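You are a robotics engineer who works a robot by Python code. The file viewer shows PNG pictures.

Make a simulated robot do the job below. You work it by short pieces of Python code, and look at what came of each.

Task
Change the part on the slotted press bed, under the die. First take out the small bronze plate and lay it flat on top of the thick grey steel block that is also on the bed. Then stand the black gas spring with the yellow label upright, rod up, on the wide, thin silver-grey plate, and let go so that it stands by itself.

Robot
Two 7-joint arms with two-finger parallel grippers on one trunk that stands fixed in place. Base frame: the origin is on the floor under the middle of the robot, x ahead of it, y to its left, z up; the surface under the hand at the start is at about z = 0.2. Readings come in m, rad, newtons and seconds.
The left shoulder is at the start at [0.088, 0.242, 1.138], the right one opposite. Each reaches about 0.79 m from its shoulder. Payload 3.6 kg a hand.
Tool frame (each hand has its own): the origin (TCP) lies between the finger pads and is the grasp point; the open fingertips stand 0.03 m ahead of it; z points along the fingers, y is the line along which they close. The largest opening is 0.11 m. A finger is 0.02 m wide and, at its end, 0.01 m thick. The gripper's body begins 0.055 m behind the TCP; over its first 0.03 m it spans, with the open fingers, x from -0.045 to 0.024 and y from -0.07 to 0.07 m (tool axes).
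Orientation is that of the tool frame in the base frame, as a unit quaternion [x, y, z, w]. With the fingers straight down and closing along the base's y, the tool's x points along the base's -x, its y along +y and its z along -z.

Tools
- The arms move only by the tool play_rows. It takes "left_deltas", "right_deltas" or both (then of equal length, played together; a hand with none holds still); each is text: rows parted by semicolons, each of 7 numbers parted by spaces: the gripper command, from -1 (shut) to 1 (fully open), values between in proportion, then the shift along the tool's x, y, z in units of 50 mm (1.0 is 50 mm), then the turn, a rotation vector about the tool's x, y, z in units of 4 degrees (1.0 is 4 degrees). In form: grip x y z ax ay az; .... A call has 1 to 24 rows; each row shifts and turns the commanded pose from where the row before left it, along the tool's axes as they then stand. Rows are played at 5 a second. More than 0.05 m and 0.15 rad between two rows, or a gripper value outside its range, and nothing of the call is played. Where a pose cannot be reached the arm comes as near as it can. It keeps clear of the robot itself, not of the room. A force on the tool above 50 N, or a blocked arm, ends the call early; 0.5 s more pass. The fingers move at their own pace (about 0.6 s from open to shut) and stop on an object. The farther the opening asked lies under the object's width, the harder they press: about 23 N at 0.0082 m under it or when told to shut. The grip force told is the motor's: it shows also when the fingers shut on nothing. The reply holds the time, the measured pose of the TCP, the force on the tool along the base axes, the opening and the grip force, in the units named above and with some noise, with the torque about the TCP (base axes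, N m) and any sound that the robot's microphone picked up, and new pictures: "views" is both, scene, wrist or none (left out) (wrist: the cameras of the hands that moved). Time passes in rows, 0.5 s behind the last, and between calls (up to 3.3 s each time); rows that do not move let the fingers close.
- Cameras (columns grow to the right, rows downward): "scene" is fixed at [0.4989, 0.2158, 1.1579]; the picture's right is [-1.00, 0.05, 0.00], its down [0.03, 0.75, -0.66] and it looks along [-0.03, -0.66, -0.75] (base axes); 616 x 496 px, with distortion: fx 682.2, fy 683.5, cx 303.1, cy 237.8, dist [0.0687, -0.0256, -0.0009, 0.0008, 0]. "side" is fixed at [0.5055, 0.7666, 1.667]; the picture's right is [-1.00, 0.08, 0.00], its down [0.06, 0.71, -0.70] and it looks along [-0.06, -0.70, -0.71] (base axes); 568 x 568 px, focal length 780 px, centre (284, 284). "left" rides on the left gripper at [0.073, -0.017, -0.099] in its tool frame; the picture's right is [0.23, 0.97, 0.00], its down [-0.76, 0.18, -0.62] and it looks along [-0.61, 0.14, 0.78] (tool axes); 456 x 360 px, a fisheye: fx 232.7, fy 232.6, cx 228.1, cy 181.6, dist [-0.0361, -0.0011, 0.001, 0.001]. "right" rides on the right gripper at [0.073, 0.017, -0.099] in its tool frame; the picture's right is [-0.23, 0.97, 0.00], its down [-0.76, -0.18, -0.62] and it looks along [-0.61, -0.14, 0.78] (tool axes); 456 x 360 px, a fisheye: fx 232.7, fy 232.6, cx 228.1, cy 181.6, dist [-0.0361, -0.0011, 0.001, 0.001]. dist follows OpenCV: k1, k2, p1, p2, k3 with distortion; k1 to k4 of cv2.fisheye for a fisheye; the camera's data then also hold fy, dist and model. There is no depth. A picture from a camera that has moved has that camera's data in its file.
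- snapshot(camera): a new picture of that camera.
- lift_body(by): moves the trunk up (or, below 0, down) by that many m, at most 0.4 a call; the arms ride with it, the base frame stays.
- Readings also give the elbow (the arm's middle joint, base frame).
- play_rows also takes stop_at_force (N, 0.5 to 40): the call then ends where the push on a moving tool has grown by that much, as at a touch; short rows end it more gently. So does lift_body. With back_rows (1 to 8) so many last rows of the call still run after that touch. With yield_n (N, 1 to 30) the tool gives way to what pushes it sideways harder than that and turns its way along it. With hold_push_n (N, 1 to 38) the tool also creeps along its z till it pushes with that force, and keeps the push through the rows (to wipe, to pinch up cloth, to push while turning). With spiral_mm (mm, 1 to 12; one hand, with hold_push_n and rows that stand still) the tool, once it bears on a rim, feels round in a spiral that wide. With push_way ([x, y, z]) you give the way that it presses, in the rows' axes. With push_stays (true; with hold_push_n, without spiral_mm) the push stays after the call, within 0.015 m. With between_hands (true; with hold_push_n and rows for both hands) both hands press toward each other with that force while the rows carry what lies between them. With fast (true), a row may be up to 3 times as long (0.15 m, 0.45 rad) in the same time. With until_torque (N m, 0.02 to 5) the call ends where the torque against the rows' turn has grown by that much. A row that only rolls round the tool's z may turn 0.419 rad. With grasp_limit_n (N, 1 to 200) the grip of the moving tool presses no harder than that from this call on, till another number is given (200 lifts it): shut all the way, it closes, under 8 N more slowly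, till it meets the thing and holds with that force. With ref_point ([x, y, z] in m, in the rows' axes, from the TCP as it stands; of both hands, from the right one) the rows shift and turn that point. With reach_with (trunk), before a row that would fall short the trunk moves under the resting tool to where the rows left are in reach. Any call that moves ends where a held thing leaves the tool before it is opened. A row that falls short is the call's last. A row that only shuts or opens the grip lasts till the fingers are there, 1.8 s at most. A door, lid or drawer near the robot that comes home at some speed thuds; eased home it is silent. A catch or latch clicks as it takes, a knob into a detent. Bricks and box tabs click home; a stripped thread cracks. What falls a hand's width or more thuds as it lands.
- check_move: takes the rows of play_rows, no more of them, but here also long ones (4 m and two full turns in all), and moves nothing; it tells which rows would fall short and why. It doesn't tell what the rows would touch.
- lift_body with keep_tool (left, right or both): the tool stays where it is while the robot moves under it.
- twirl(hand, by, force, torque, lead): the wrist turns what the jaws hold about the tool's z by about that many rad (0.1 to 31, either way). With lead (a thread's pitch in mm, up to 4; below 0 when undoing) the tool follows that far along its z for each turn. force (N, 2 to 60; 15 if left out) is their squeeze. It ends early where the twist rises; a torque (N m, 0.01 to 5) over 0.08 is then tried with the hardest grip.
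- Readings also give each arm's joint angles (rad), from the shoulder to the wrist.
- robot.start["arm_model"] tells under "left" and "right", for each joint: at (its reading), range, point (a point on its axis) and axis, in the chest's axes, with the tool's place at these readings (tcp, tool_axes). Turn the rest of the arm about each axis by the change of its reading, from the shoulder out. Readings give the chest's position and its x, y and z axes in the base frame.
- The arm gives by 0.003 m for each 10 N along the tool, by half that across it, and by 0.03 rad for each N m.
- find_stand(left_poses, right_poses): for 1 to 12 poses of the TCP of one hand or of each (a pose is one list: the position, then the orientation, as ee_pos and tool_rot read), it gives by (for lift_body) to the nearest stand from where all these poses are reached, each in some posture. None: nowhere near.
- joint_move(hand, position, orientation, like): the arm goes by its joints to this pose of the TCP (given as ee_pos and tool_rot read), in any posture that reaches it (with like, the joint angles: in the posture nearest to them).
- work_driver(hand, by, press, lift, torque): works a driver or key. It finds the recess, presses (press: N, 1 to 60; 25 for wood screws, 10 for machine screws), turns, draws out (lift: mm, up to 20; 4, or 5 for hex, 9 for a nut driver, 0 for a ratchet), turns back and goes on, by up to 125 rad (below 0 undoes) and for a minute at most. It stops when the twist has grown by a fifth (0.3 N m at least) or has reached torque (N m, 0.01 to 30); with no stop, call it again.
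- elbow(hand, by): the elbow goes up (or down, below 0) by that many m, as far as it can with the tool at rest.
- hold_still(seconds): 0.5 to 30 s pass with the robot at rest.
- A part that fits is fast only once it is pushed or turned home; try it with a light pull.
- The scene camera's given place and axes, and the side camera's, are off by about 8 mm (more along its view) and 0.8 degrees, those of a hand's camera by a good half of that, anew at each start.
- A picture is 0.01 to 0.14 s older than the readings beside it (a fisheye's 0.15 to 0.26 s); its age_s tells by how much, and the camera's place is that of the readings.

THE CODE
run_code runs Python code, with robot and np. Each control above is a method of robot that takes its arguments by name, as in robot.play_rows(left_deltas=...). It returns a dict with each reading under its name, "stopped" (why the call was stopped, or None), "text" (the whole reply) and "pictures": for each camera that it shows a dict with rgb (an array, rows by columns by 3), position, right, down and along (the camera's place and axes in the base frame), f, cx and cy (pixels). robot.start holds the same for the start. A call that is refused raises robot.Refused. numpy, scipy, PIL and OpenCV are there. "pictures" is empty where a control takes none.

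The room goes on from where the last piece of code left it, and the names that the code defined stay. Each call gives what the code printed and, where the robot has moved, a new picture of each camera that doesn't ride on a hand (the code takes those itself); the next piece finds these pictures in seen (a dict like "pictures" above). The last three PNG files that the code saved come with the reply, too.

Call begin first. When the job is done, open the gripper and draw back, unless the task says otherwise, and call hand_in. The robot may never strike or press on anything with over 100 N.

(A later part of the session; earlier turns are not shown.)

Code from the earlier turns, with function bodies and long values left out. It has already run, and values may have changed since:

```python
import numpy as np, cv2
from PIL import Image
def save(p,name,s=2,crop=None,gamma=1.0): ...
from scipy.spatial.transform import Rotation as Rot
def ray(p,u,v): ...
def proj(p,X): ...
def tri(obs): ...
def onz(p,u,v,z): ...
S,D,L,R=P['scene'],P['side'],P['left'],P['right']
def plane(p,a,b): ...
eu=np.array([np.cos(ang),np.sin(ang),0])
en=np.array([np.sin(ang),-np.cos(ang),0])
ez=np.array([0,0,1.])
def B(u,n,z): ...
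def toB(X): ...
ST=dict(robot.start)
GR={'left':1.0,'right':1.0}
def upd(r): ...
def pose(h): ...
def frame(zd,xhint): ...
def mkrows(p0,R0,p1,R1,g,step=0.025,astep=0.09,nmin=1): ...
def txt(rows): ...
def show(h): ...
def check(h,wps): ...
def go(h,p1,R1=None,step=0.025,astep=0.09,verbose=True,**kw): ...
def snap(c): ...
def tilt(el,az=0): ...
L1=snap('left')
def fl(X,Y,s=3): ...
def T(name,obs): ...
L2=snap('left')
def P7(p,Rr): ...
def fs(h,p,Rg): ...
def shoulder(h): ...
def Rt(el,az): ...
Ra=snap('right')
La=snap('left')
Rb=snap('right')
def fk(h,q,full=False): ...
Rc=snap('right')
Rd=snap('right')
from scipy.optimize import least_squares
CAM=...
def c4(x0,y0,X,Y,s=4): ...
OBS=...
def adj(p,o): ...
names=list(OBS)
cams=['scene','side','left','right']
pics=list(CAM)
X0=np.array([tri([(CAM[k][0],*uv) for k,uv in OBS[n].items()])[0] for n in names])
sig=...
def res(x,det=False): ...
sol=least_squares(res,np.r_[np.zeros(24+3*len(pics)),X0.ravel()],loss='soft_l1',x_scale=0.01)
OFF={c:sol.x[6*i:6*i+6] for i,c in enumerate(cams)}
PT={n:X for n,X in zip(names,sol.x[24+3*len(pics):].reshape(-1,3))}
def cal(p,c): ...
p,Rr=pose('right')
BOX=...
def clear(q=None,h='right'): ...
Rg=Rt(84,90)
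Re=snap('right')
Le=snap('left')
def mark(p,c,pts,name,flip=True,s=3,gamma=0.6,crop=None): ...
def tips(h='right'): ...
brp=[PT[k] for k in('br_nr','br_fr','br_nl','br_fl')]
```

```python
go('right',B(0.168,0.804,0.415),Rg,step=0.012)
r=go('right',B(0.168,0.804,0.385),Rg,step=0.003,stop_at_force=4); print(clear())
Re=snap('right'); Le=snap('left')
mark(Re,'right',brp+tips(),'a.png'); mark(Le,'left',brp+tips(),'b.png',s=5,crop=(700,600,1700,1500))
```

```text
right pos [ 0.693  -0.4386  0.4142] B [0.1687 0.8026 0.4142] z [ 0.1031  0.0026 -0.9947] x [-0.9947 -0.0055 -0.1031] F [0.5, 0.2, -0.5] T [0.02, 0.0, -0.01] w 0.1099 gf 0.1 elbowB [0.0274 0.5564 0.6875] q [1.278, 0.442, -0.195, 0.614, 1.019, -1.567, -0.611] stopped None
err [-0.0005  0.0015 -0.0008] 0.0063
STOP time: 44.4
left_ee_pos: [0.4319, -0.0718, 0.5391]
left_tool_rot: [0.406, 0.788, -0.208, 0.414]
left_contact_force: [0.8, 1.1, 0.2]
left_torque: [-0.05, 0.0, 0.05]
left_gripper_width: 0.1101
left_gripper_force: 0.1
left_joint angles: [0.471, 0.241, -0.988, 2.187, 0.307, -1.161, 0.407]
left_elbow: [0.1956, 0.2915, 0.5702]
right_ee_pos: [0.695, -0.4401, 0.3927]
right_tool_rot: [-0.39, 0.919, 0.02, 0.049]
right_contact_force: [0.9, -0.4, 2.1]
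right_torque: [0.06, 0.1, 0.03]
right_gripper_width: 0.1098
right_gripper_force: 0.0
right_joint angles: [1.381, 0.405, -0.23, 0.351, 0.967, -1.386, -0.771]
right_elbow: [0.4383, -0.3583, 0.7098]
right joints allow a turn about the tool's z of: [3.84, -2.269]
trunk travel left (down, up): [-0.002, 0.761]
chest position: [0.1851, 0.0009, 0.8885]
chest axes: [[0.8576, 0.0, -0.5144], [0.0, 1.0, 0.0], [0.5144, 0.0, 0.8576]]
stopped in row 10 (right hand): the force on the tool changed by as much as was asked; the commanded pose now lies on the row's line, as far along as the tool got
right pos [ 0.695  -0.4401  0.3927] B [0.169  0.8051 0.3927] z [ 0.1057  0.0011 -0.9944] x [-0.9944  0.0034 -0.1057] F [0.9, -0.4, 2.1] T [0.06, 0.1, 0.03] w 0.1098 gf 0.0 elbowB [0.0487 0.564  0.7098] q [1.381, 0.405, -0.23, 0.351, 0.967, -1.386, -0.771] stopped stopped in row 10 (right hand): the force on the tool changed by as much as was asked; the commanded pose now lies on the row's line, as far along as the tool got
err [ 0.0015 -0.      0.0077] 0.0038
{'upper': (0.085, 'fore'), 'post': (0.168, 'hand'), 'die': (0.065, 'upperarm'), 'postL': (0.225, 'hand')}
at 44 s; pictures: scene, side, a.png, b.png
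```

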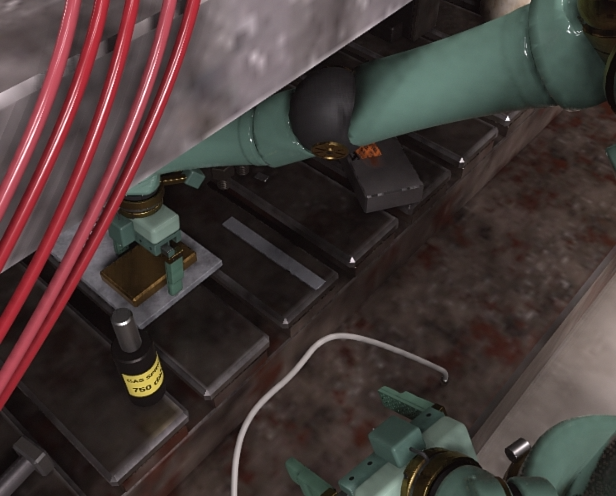

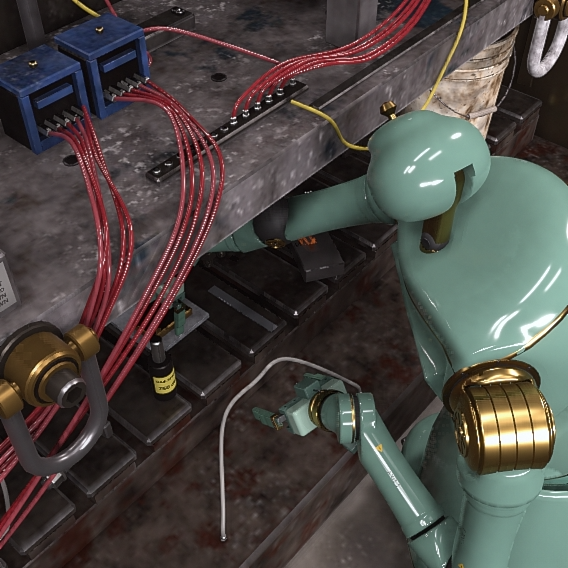

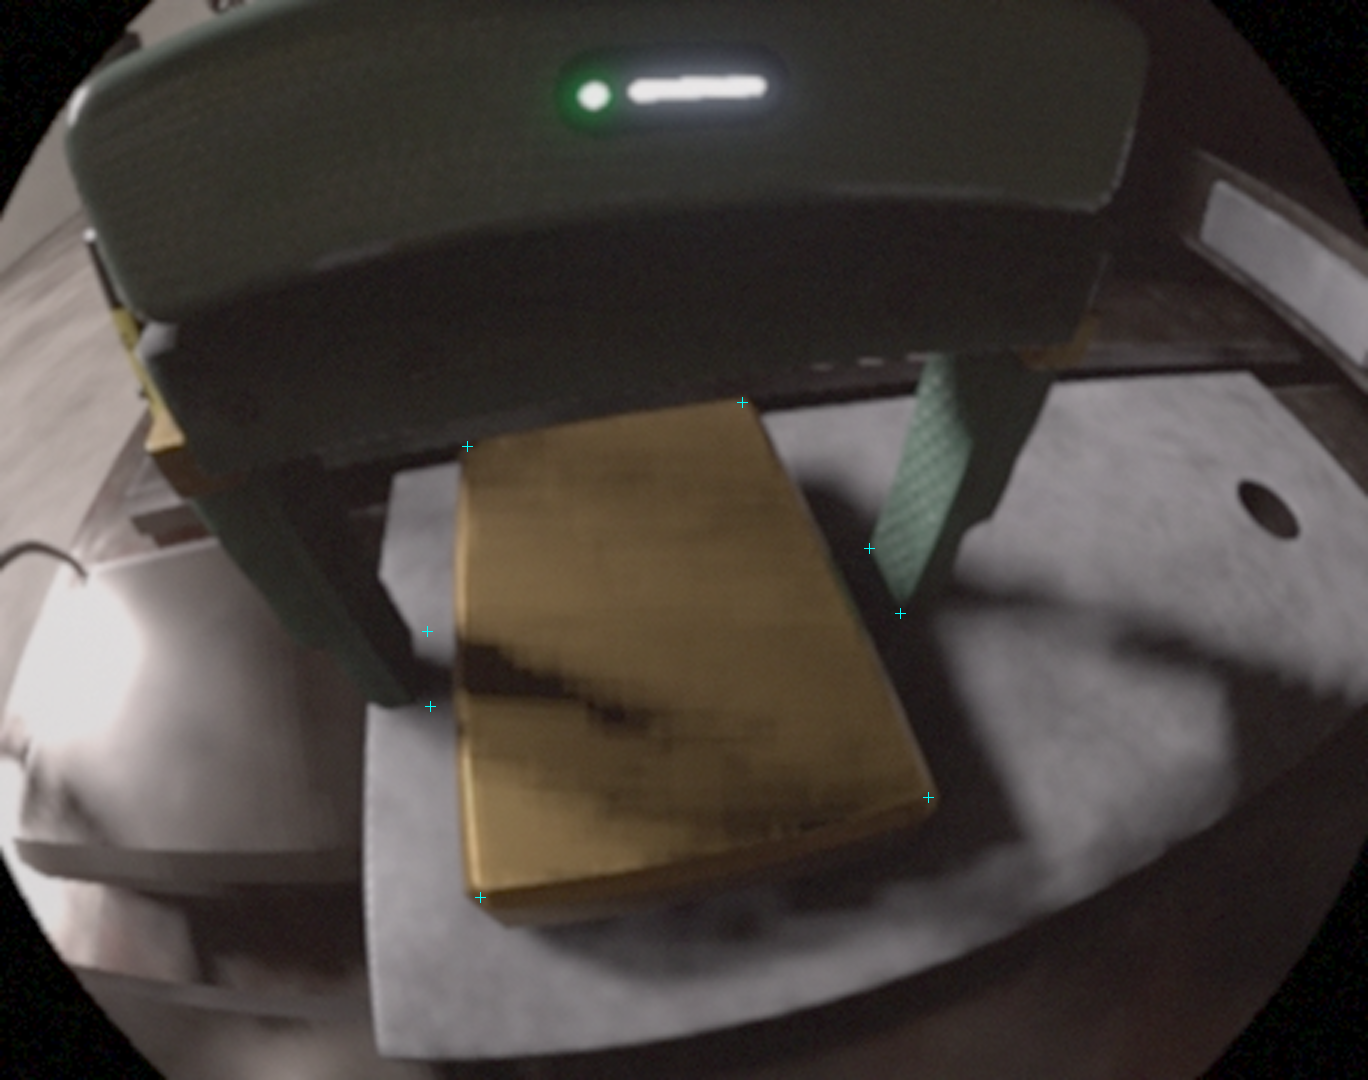

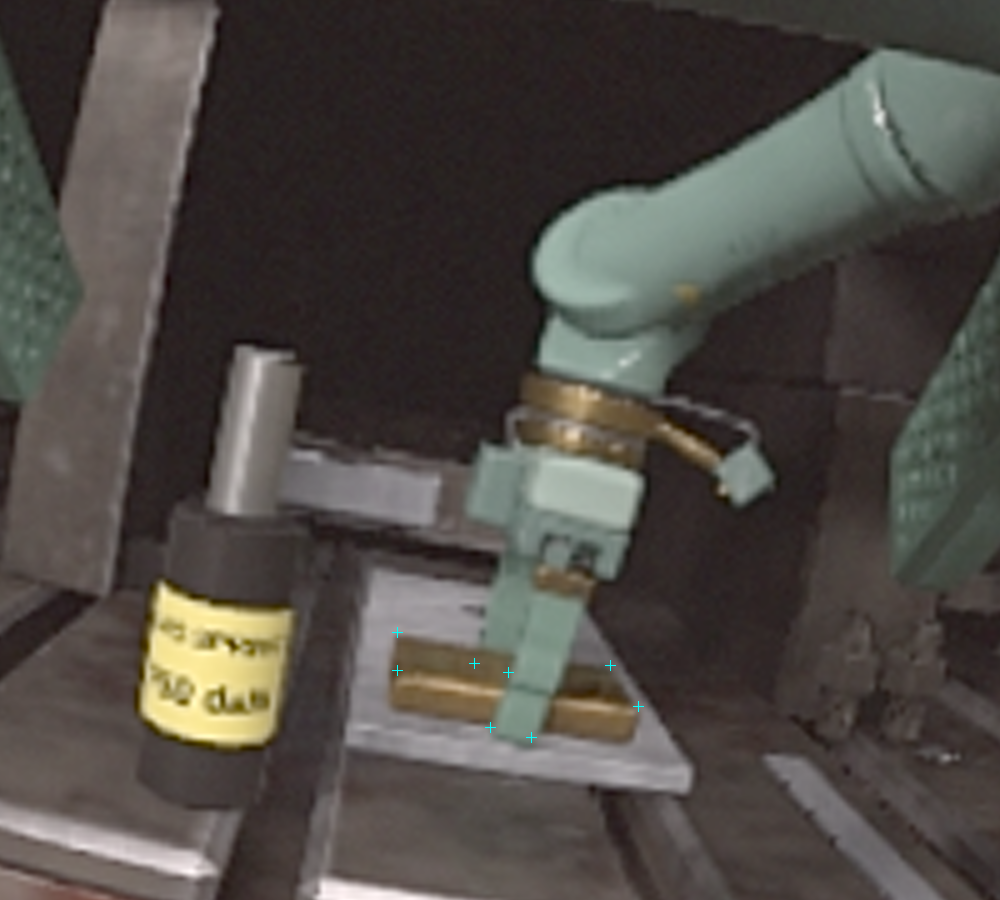

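```python
go('right',B(0.168,0.803,0.3942),Rg,step=0.003)
def grip(h,gs,**kw):
    r=upd(robot.play_rows(**{h+'_deltas':txt([[g,0,0,0,0,0,0] for g in gs])},**kw)); GR[h]=gs[-1]; show(h); return r
grip('right',[0.8,0.6,0.5,0.42,0.35,0.2,-1,-1,-1])
pg,Rgg=pose('right')
r=go('right',pg+0.015*ez,Rgg,step=0.003)
r=upd(robot.hold_still(seconds=0.8)); show('right')
Re=snap('right'); Le=snap('left')
mark(Re,'right',tips(),'a.png'); mark(Le,'left',brp+tips(),'b.png',s=5,crop=(700,600,1700,1500))
```

```text
right pos [ 0.6929 -0.438   0.3939] B [0.1691 0.8021 0.3939] z [ 0.1047 -0.0015 -0.9945] x [-0.9945  0.0032 -0.1047] F [-0.8, -0.2, 0.1] T [0.02, -0.02, -0.01] w 0.1099 gf 0.1 elbowB [0.0388 0.5569 0.6935] q [1.328, 0.417, -0.218, 0.452, 0.983, -1.44, -0.717] stopped None
err [ 0.0001  0.0014 -0.0003] 0.0036
right pos [ 0.6928 -0.4382  0.3941] B [0.1688 0.8022 0.3941] z [ 1.020e-01 -3.000e-04 -9.948e-01] x [-9.948e-01  7.000e-04 -1.020e-01] F [1.7, -0.1, 0.4] T [0.21, 0.33, -0.04] w 0.0803 gf 23.1 elbowB [0.0372 0.5594 0.696 ] q [1.328, 0.417, -0.216, 0.456, 0.983, -1.443, -0.712] stopped None
right pos [ 0.6922 -0.4389  0.4086] B [0.1679 0.8022 0.4086] z [ 1.038e-01  4.000e-04 -9.946e-01] x [-0.9946  0.0026 -0.1038] F [0.3, 0.3, -16.0] T [0.0, 0.01, -0.02] w 0.0802 gf 21.8 elbowB [0.0208 0.5532 0.6847] q [1.269, 0.438, -0.19, 0.614, 1.016, -1.559, -0.621] stopped None
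err [-0.0006 -0.0007 -0.0005] 0.0027
right pos [ 0.6919 -0.4404  0.4084] B [0.1666 0.8031 0.4084] z [ 1.038e-01  4.000e-04 -9.946e-01] x [-0.9946  0.0026 -0.1038] F [-0.5, 1.0, -15.7] T [-0.04, 0.02, -0.01] w 0.0802 gf 22.6 elbowB [0.0217 0.5527 0.6845] q [1.269, 0.44, -0.188, 0.616, 1.016, -1.56, -0.621] stopped None
at 51 s; pictures: scene, side, a.png, b.png
```

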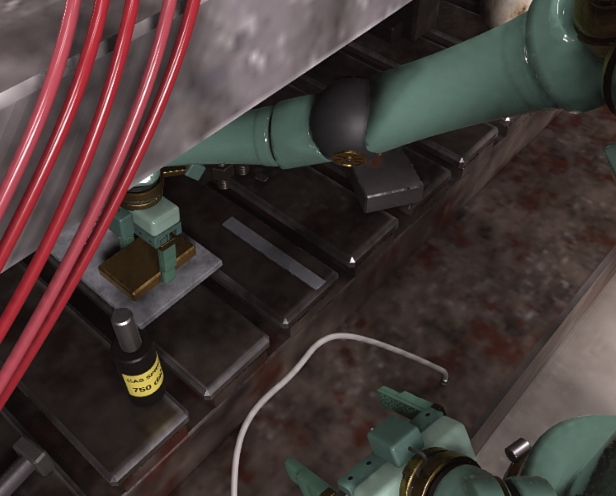

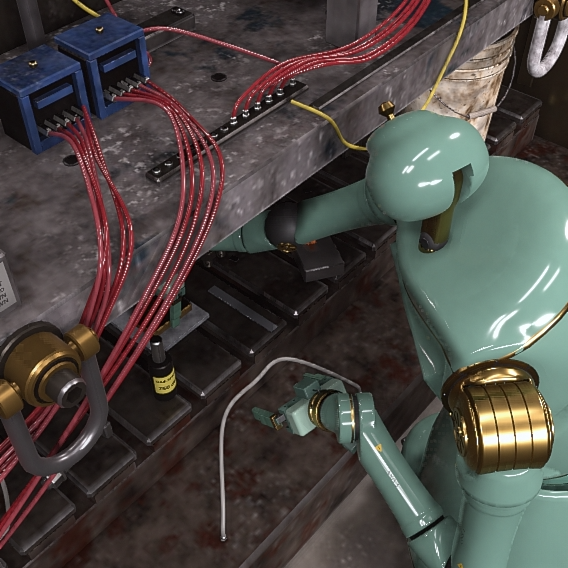

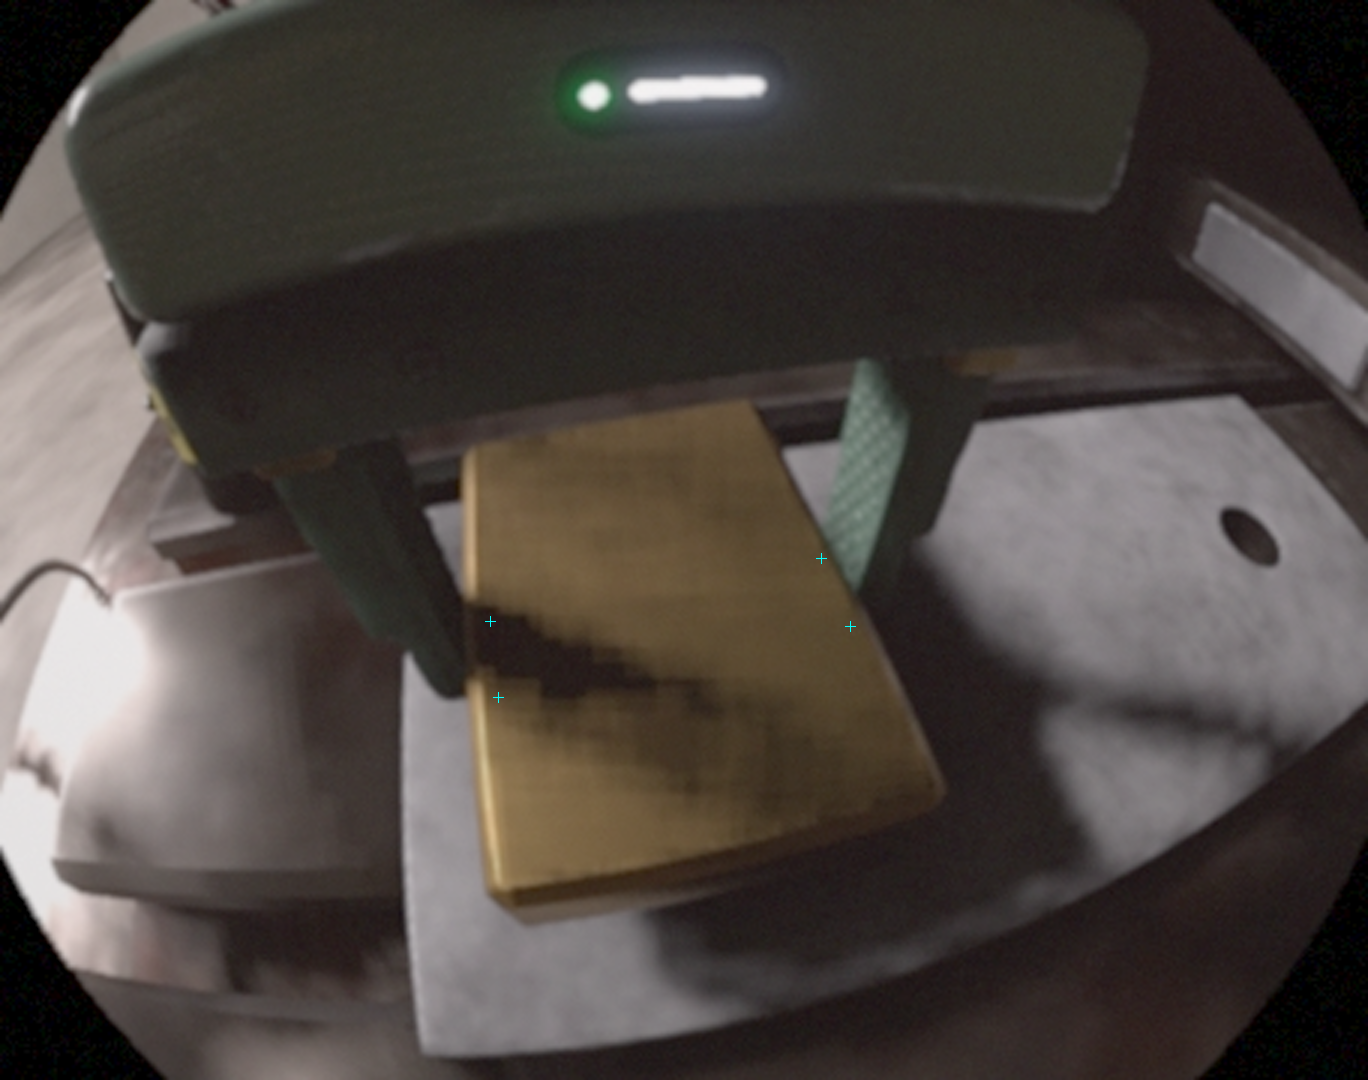

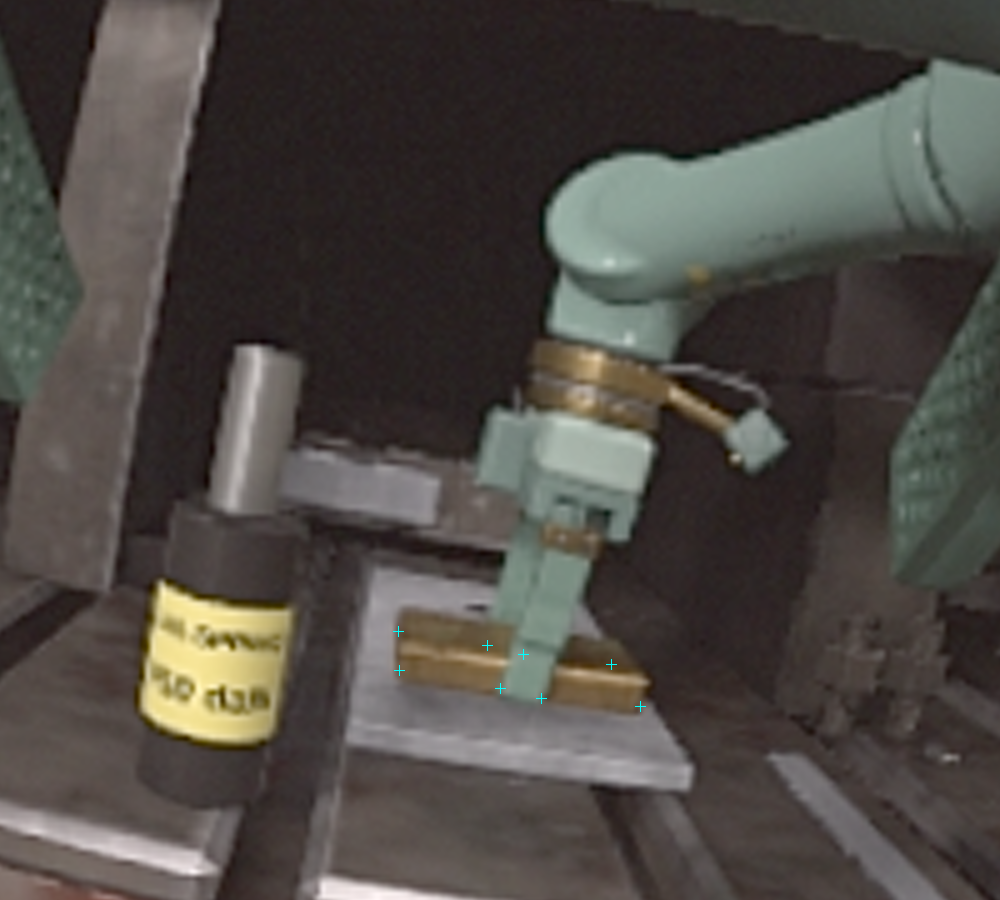

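```python
def yaw(Rr,deg): return Rot.from_rotvec(ez*np.radians(deg))*Rr
def ok(minc=0.065):
    c=clear(); print(c); return c['upper'][0]>minc and not ST['stopped'] and ST['right_contact_force'][2]<-10
for wp,dz in [(B(0.16,0.74,0.42),0),(B(0.14,0.66,0.43),-15),(B(0.07,0.615,0.44),-50)]:
    go('right',wp,yaw(Rgg,dz),step=0.012,astep=0.05)
    if not ok(): break
Re=snap('right'); mark(Re,'right',tips(),'a.png',s=2)
```

```text
right pos [ 0.6414 -0.4011  0.4202] B [0.1596 0.7395 0.4202] z [ 1.039e-01  2.000e-04 -9.946e-01] x [-0.9946  0.0052 -0.1038] F [0.8, 0.3, -14.4] T [-0.03, -0.01, -0.01] w 0.0802 gf 22.8 elbowB [-0.0356  0.5072  0.6344] q [0.949, 0.469, -0.115, 1.187, 1.136, -1.84, -0.298] stopped None
err [-0.0007  0.0001  0.0002] 0.0049
{'upper': (0.085, 'fore'), 'post': (0.199, 'hand'), 'die': (0.096, 'upperarm'), 'postL': (0.251, 'hand')}
right pos [ 0.5722 -0.3586  0.433 ] B [0.1418 0.6602 0.433 ] z [ 0.0934  0.0223 -0.9954] x [-0.9618 -0.2564 -0.096 ] F [-0.3, -0.6, -15.9] T [0.0, 0.05, -0.02] w 0.0802 gf 22.5 elbowB [-0.0812  0.4514  0.6022] q [0.668, 0.449, -0.049, 1.628, 1.171, -2.018, 0.209] stopped None
err [0.0014 0.0012 0.003 ] 0.0065
{'upper': (0.115, 'fore'), 'post': (0.255, 'fore'), 'die': (0.115, 'upperarm'), 'postL': (0.307, 'hand')}
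right pos [ 0.489  -0.378   0.4377] B [0.0699 0.6141 0.4377] z [ 0.0682  0.0757 -0.9948] x [-0.6372 -0.764  -0.1018] F [0.1, -1.0, -16.5] T [0.03, -0.01, -0.02] w 0.0802 gf 22.0 elbowB [-0.1323  0.3786  0.5898] q [0.372, 0.372, 0.171, 1.934, 1.117, -2.1, 0.77] stopped None
err [-0.0007  0.0006 -0.0023] 0.0049
{'upper': (0.114, 'hand'), 'post': (0.278, 'hand'), 'die': (0.135, 'upperarm'), 'postL': (0.393, 'hand')}
at 57 s; pictures: scene, side, a.png
```

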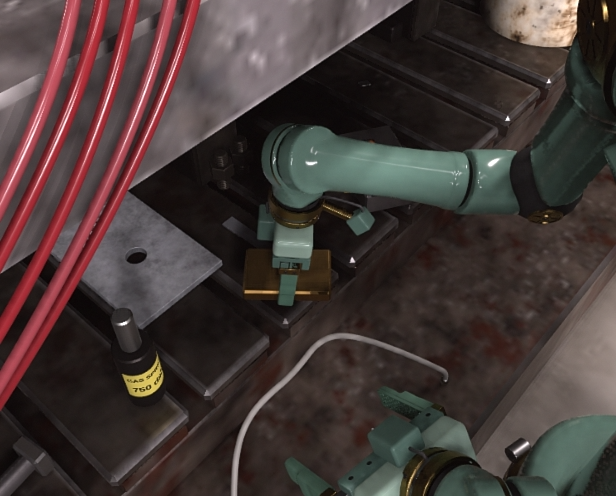

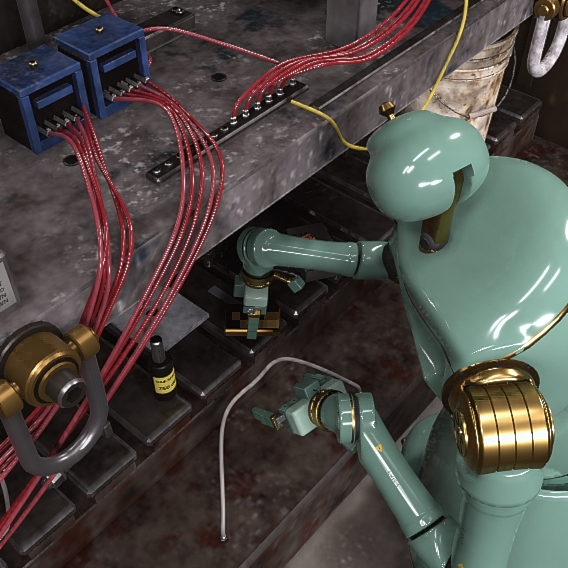

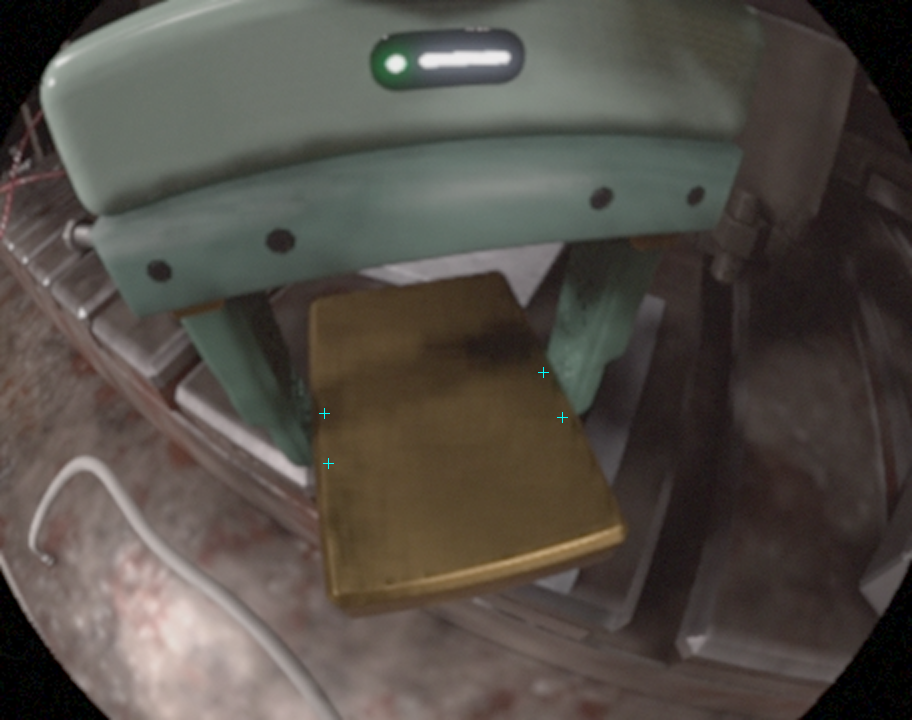

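```python
bk=[PT[k] for k in('bk_nl','bk_nr','bk_fr','bk_fl')]
bc=np.mean(bk,0); ax=toB((bk[2]+bk[3]-bk[0]-bk[1])/2); azb=np.degrees(np.arctan2(ax[0],ax[1])); print(toB(bc),azb)
Rp=yaw(Rgg,azb-90)
off=Rgg.inv().apply(B(0.1697,0.8022,0.3618)-pg)  # plate bottom centre in tool axes
print(off)
def tcp_for(c,Rr): return c-Rr.apply(off)
hov=tcp_for(np.r_[bc[:2],0.412],Rp)
wps=[(B(-0.04,0.615,0.445),yaw(Rgg,-90)),(B(-0.16,0.62,0.447),Rp),(hov,Rp)]
r=check('right',wps)
if 'every row' in r['text']:
    for wp,Rw in wps:
        go('right',wp,Rw,step=0.012,astep=0.05)
        if not ok(): break
Re=snap('right'); Le=snap('left'); Se=snap('scene')
mark(Re,'right',bk,'a.png'); mark(Le,'left',bk,'b.png',s=6,crop=(1900,1100,2736,2000)); mark(Se,'scene',bk,'c.png',flip=False,s=5,crop=(1500,400,2400,1200))
```

```text
[-0.2243  0.6744  0.3884] -33.12507997850253
[ 2.44503391e-03 -3.47425409e-05  3.22186443e-02]
every row is in reach
right pos [ 0.413  -0.4578  0.4441] B [-0.0403  0.6152  0.4441] z [ 0.0067  0.1071 -0.9942] x [ 0.003  -0.9942 -0.1071] F [-0.5, -0.8, -15.0] T [0.06, -0.01, -0.01] w 0.0802 gf 22.5 elbowB [-0.1558  0.3277  0.5889] q [0.204, 0.279, 0.513, 2.011, 1.101, -2.124, 1.173] stopped None
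err [-0.     -0.0004 -0.0009] 0.009
{'upper': (0.105, 'hand'), 'post': (0.271, 'hand'), 'die': (0.149, 'upperarm'), 'postL': (0.484, 'hand')}
right pos [ 0.3321 -0.5473  0.4466] B [-0.1608  0.6196  0.4466] z [-0.0618  0.0862 -0.9944] x [ 0.5431 -0.8329 -0.106 ] F [-0.4, 0.6, -16.6] T [0.01, 0.0, -0.03] w 0.0802 gf 22.4 elbowB [-0.1744  0.3161  0.5962] q [0.141, 0.264, 0.831, 1.915, 1.134, -2.121, 1.426] stopped None
err [-0.0008 -0.0004 -0.0004] 0.0064
{'upper': (0.111, 'fore'), 'post': (0.274, 'hand'), 'die': (0.155, 'upperarm'), 'postL': (0.585, 'fore')}
right pos [ 0.3281 -0.6284  0.4459] B [-0.2218  0.6733  0.4459] z [-0.0559  0.0839 -0.9949] x [ 0.5399 -0.8357 -0.1008] F [0.3, 0.7, -15.3] T [-0.01, -0.01, -0.02] w 0.0802 gf 22.6 elbowB [-0.193   0.3681  0.6144] q [0.209, 0.435, 0.916, 1.616, 1.145, -2.014, 1.222] stopped None
err [0.0012 0.0017 0.0016] 0.0042
{'upper': (0.12, 'hand'), 'post': (0.243, 'hand'), 'die': (0.137, 'upperarm'), 'postL': (0.624, 'hand')}
at 65 s; pictures: scene, side, a.png, b.png, c.png
```

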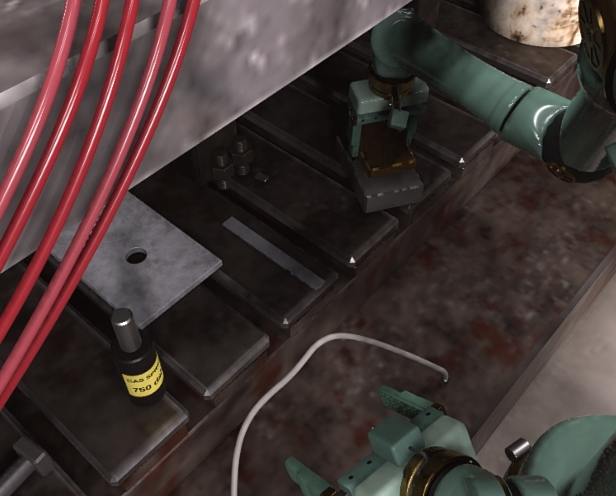

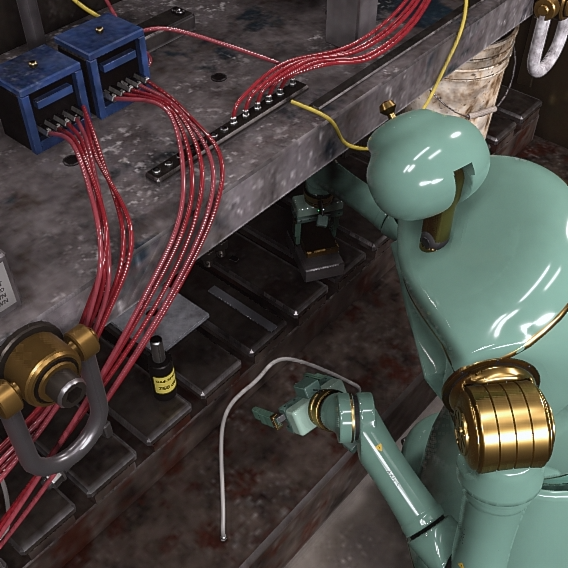

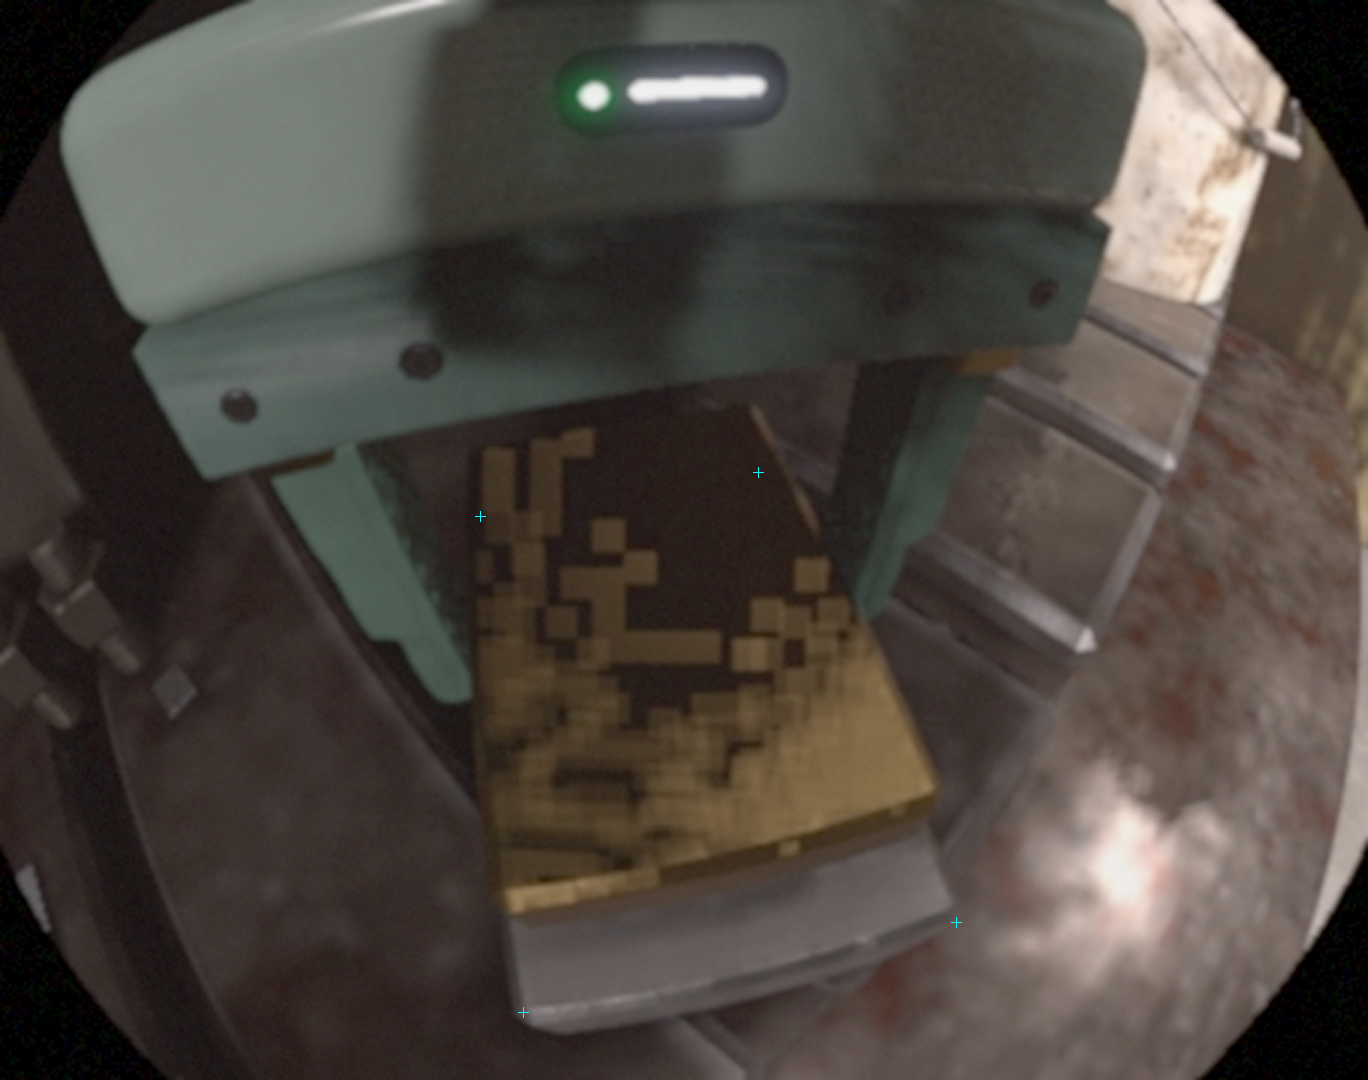

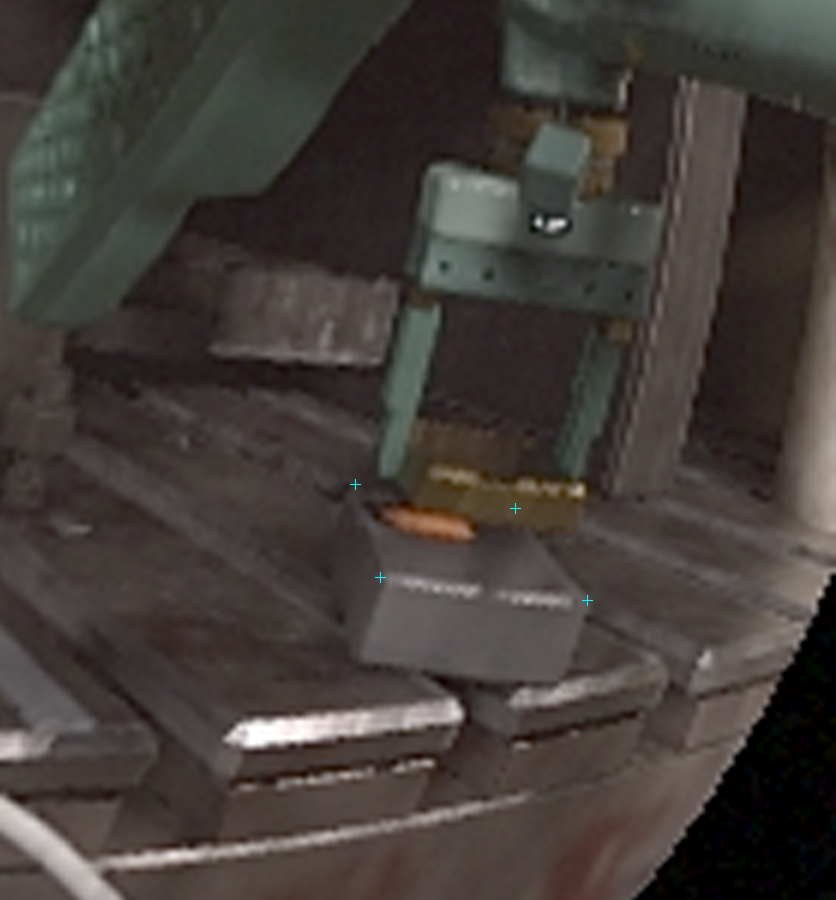

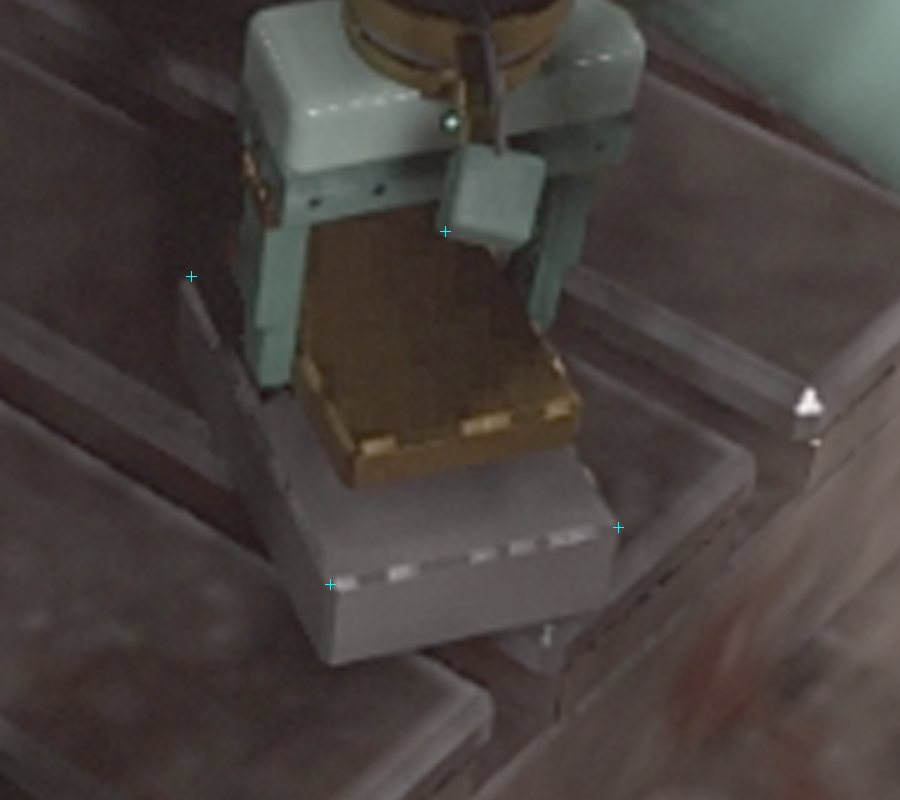

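```python
def sc(X,Y): return ((1500+X+.5)/5-.5,(400+Y+.5)/5-.5)
a=np.radians(azb); bl=np.sin(a)*eu+np.cos(a)*en; bw=np.cos(a)*eu-np.sin(a)*en
def loc(X): return np.array([(X-bc)@bw,(X-bc)@bl,X[2]]).round(4)
Sc=cal(Se,'scene'); Rc_=cal(Re,'right'); Lc_=cal(Le,'left')
def lc(X,Y): return fl(1900+X,1100+Y,6)
for n,s_,r_,l_ in [('plate nl',(352,450),(503,893),(428,472)),('plate nr',(581,405),(937,790),(587,490)),('block nl',(332,585),(520,1015),(378,580)),('block nr',(613,530),(953,912),(586,603))]:
    X,e=tri([(Sc,*sc(*s_)),(Rc_,*fl(*r_)),(Lc_,*lc(*l_))]); print(n,loc(X),e)
print([loc(b) for b in bk],loc(pose('right')[0]))
```

```text
plate nl [ 0.0382 -0.0578  0.4268] [0.0003, 0.0011, 0.0009]
plate nr [-0.0386 -0.0579  0.4274] [0.0013, 0.0009, 0.001]
block nl [ 0.0485 -0.0745  0.3848] [0.001, 0.0006, 0.0007]
block nr [-0.0487 -0.0755  0.3858] [0.0012, 0.0007, 0.0006]
[array([ 0.0481, -0.0739,  0.3853]), array([-0.0482, -0.078 ,  0.3881]), array([-0.0462,  0.0749,  0.3901]), array([0.0463, 0.077 , 0.39  ])] [ 0.0016 -0.0023  0.4459]
at 65 s; pictures: none, as the robot has not moved
```

```python
p0,_=pose('right')
r=go('right',np.r_[p0[:2],0.410],Rp,step=0.002,stop_at_force=10)
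r=upd(robot.hold_still(seconds=0.6)); show('right')
Re=snap('right'); Le=snap('left'); Se=snap('scene')
mark(Le,'left',bk,'b.png',s=6,crop=(1900,1100,2736,2000)); mark(Se,'scene',bk,'c.png',flip=False,s=5,crop=(1500,400,2400,1200))
```

```text
STOP time: 68.6
left_ee_pos: [0.4319, -0.0733, 0.5383]
left_tool_rot: [0.407, 0.788, -0.209, 0.412]
left_contact_force: [-0.8, -0.6, 0.3]
left_torque: [-0.01, 0.0, 0.01]
left_gripper_width: 0.1101
left_gripper_force: 0.1
left_joint angles: [0.471, 0.241, -0.988, 2.185, 0.307, -1.157, 0.407]
left_elbow: [0.1989, 0.2945, 0.5728]
right_ee_pos: [0.327, -0.6286, 0.4247]
right_tool_rot: [0.623, 0.781, -0.032, 0.039]
right_contact_force: [-0.8, 0.4, -15.0]
right_torque: [-0.03, -0.04, 0.0]
right_gripper_width: 0.0802
right_gripper_force: 22.2
right_joint angles: [0.213, 0.428, 0.892, 1.557, 1.089, -1.918, 1.164]
right_elbow: [0.1329, -0.3938, 0.6125]
right joints allow a turn about the tool's z of: [3.84, -4.363]
trunk travel left (down, up): [-0.003, 0.76]
chest position: [0.1855, -0.0014, 0.8896]
chest axes: [[0.8578, 0.0007, -0.514], [0.0, 1.0, 0.0015], [0.514, -0.0013, 0.8578]]
stopped in row 14 (right hand): the force on the tool changed by as much as was asked; the commanded pose now lies on the row's line, as far along as the tool got
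right pos [ 0.327  -0.6286  0.4247] B [-0.2227  0.6727  0.4247] z [-0.056   0.0838 -0.9949] x [ 0.5412 -0.8348 -0.1007] F [-0.8, 0.4, -15.0] T [-0.03, -0.04, 0.0] w 0.0802 gf 22.2 elbowB [-0.1897  0.3698  0.6125] q [0.213, 0.428, 0.892, 1.557, 1.089, -1.918, 1.164] stopped stopped in row 14 (right hand): the force on the tool changed by as much as was asked; the commanded pose now lies on the row's line, as far along as the tool got
err [-0.0011 -0.0002  0.0147] 0.003
right pos [ 0.3275 -0.6291  0.4248] B [-0.2227  0.6734  0.4248] z [-0.056   0.0838 -0.9949] x [ 0.5412 -0.8348 -0.1007] F [0.0, -1.3, -15.0] T [0.03, -0.04, -0.01] w 0.0802 gf 22.8 elbowB [-0.1891  0.3668  0.6161] q [0.215, 0.429, 0.892, 1.553, 1.087, -1.916, 1.164] stopped None
at 69 s; pictures: scene, side, b.png, c.png
```

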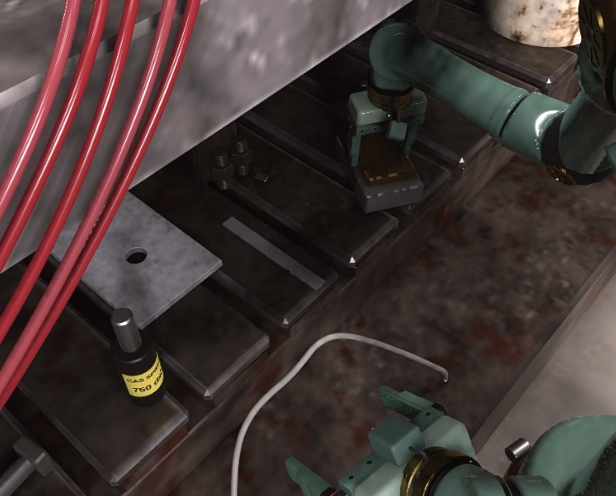

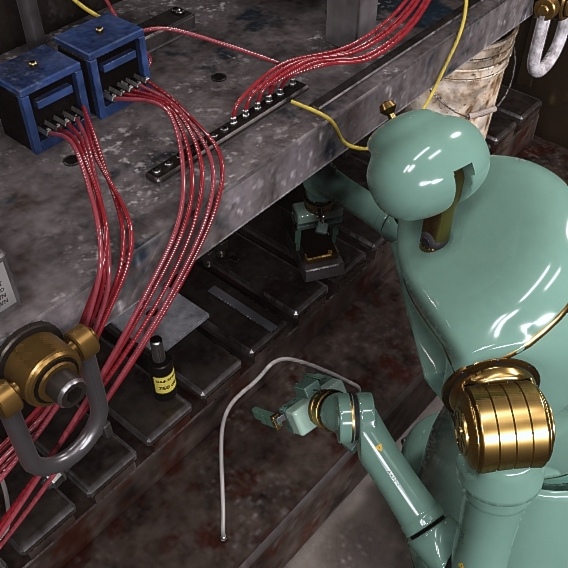

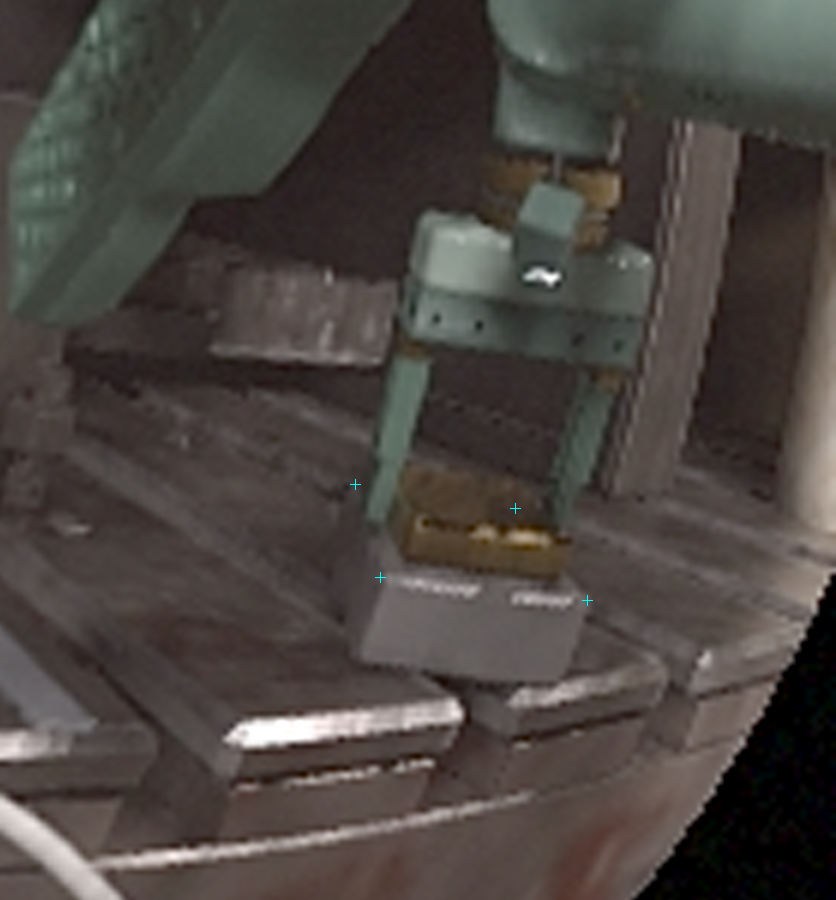

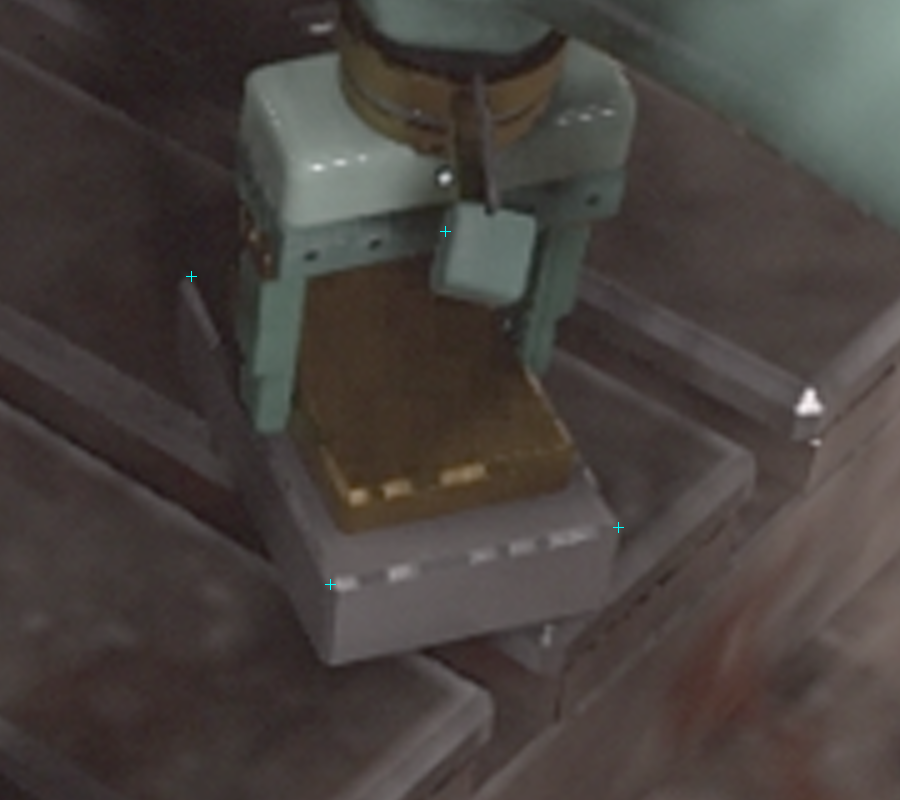

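```python
def nudge(h,d,n=1,still=3,**kw):
    p,Rr=pose(h); v=Rr.inv().apply(np.array(d))/0.05/n
    rows=[[GR[h],*v,0,0,0]]*n+[[GR[h],0,0,0,0,0,0]]*still
    r=upd(robot.play_rows(**{h+'_deltas':txt(rows)},**kw)); print(toB(ST[h+'_ee_pos']),ST[h+'_contact_force'],ST[h+'_torque'],ST[h+'_gripper_width'],r['stopped']); return r
for i in range(7):
    nudge('right',-0.001*ez)
    if ST['right_contact_force'][2]>-2.5: break
```

```text
[-0.2217  0.6754  0.423 ] [-0.1, 0.2, -12.8] [0.13, -0.03, 0.02] 0.0802 None
[-0.2217  0.6754  0.423 ] [-0.7, -0.5, -11.7] [-0.08, 0.02, -0.01] 0.0802 None
[-0.2218  0.6753  0.423 ] [-1.1, 1.2, -9.4] [-0.03, -0.25, 0.09] 0.0802 None
[-0.2219  0.6749  0.4231] [0.5, -1.4, -6.3] [0.15, 0.12, -0.08] 0.0802 None
[-0.2216  0.674   0.4242] [-0.3, -3.1, -4.7] [-0.21, -0.02, -0.06] 0.0802 None
[-0.2216  0.674   0.4242] [-2.2, 1.0, -1.4] [-0.19, -0.17, -0.02] 0.0802 None
at 75 s; pictures: scene, side
```

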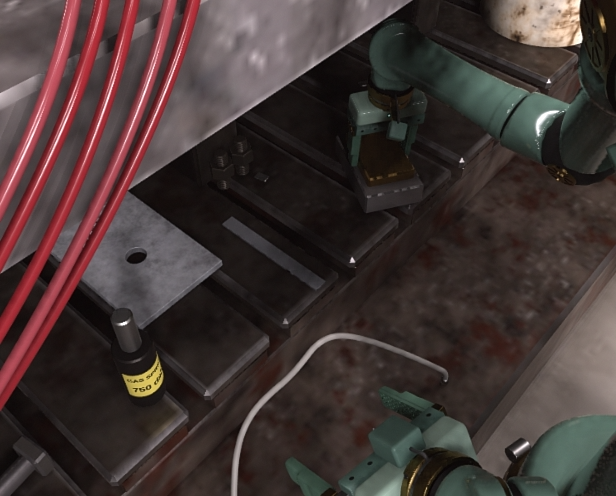

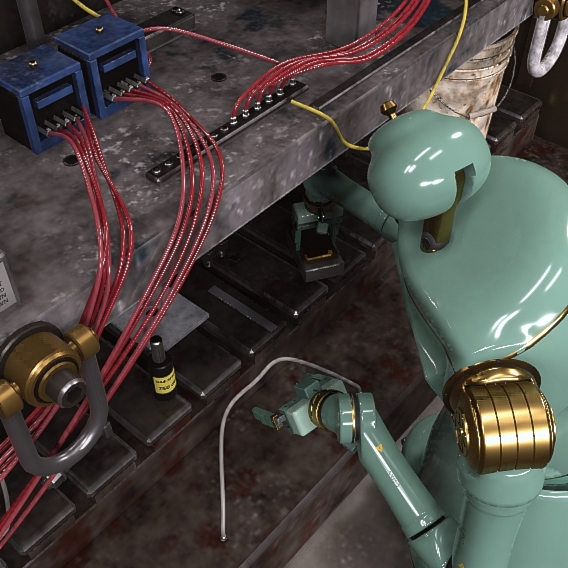

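```python
p,Rr=pose('right'); up=Rr.inv().apply(ez)/0.05
rows=[[0.4,0,0,0,0,0,0],[0.5,*(up*0.001),0,0,0],[0.6,*(up*0.002),0,0,0],[0.75,*(up*0.002),0,0,0],[0.9,0,0,0,0,0,0],[1,0,0,0,0,0,0],[1,0,0,0,0,0,0]]
r=upd(robot.play_rows(right_deltas=txt(rows))); GR['right']=1.0; show('right')
if ST['right_gripper_width']>0.1:
    p,Rr=pose('right')
    go('right',np.r_[p[:2],0.47],Rr,step=0.012); print(clear())
    go('right',B(-0.17,0.60,0.49),Rt(65,-33)); print(clear())
Re=snap('right'); Le=snap('left'); Se=snap('scene')
mark(Re,'right',[],'a.png',s=2); mark(Le,'left',[],'b.png',s=6,crop=(1900,1100,2736,2000)); mark(Se,'scene',bk,'c.png',flip=False,s=5,crop=(1500,400,2400,1200))
```

```text
right pos [ 0.3283 -0.6298  0.424 ] B [-0.2226  0.6744  0.424 ] z [-0.0577  0.086  -0.9946] x [ 0.5397 -0.8354 -0.1036] F [0.1, 0.4, -0.2] T [0.03, -0.02, 0.03] w 0.11 gf 0.0 elbowB [-0.1884  0.3747  0.6139] q [0.215, 0.433, 0.887, 1.546, 1.082, -1.908, 1.161] stopped None
right pos [ 0.3276 -0.6277  0.4685] B [-0.2216  0.6725  0.4685] z [-0.0559  0.0858 -0.9947] x [ 0.5422 -0.834  -0.1024] F [0.0, 0.7, 0.3] T [0.01, 0.02, 0.01] w 0.11 gf 0.1 elbowB [-0.2004  0.3691  0.6177] q [0.195, 0.456, 0.939, 1.674, 1.223, -2.112, 1.295] stopped None
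err [-0.0007  0.0021 -0.0015] 0.0034
{'upper': (0.12, 'hand'), 'post': (0.243, 'hand'), 'die': (0.137, 'upperarm'), 'postL': (0.624, 'fore')}
right pos [ 0.3101 -0.5408  0.4921] B [-0.1715  0.5993  0.4921] z [-0.2296  0.3578 -0.9051] x [ 0.4933 -0.7589 -0.4252] F [0.3, 0.7, -1.0] T [0.01, 0.01, 0.01] w 0.11 gf 0.1 elbowB [-0.1727  0.2559  0.6105] q [-0.01, 0.12, 0.819, 2.215, 0.777, -1.864, 1.342] stopped None
err [-0.0015 -0.0006  0.0021] 0.0037
{'upper': (0.155, 'hand'), 'post': (0.308, 'hand'), 'die': (0.17, 'upperarm'), 'postL': (0.598, 'fore')}
at 80 s; pictures: scene, side, a.png, b.png, c.png
```

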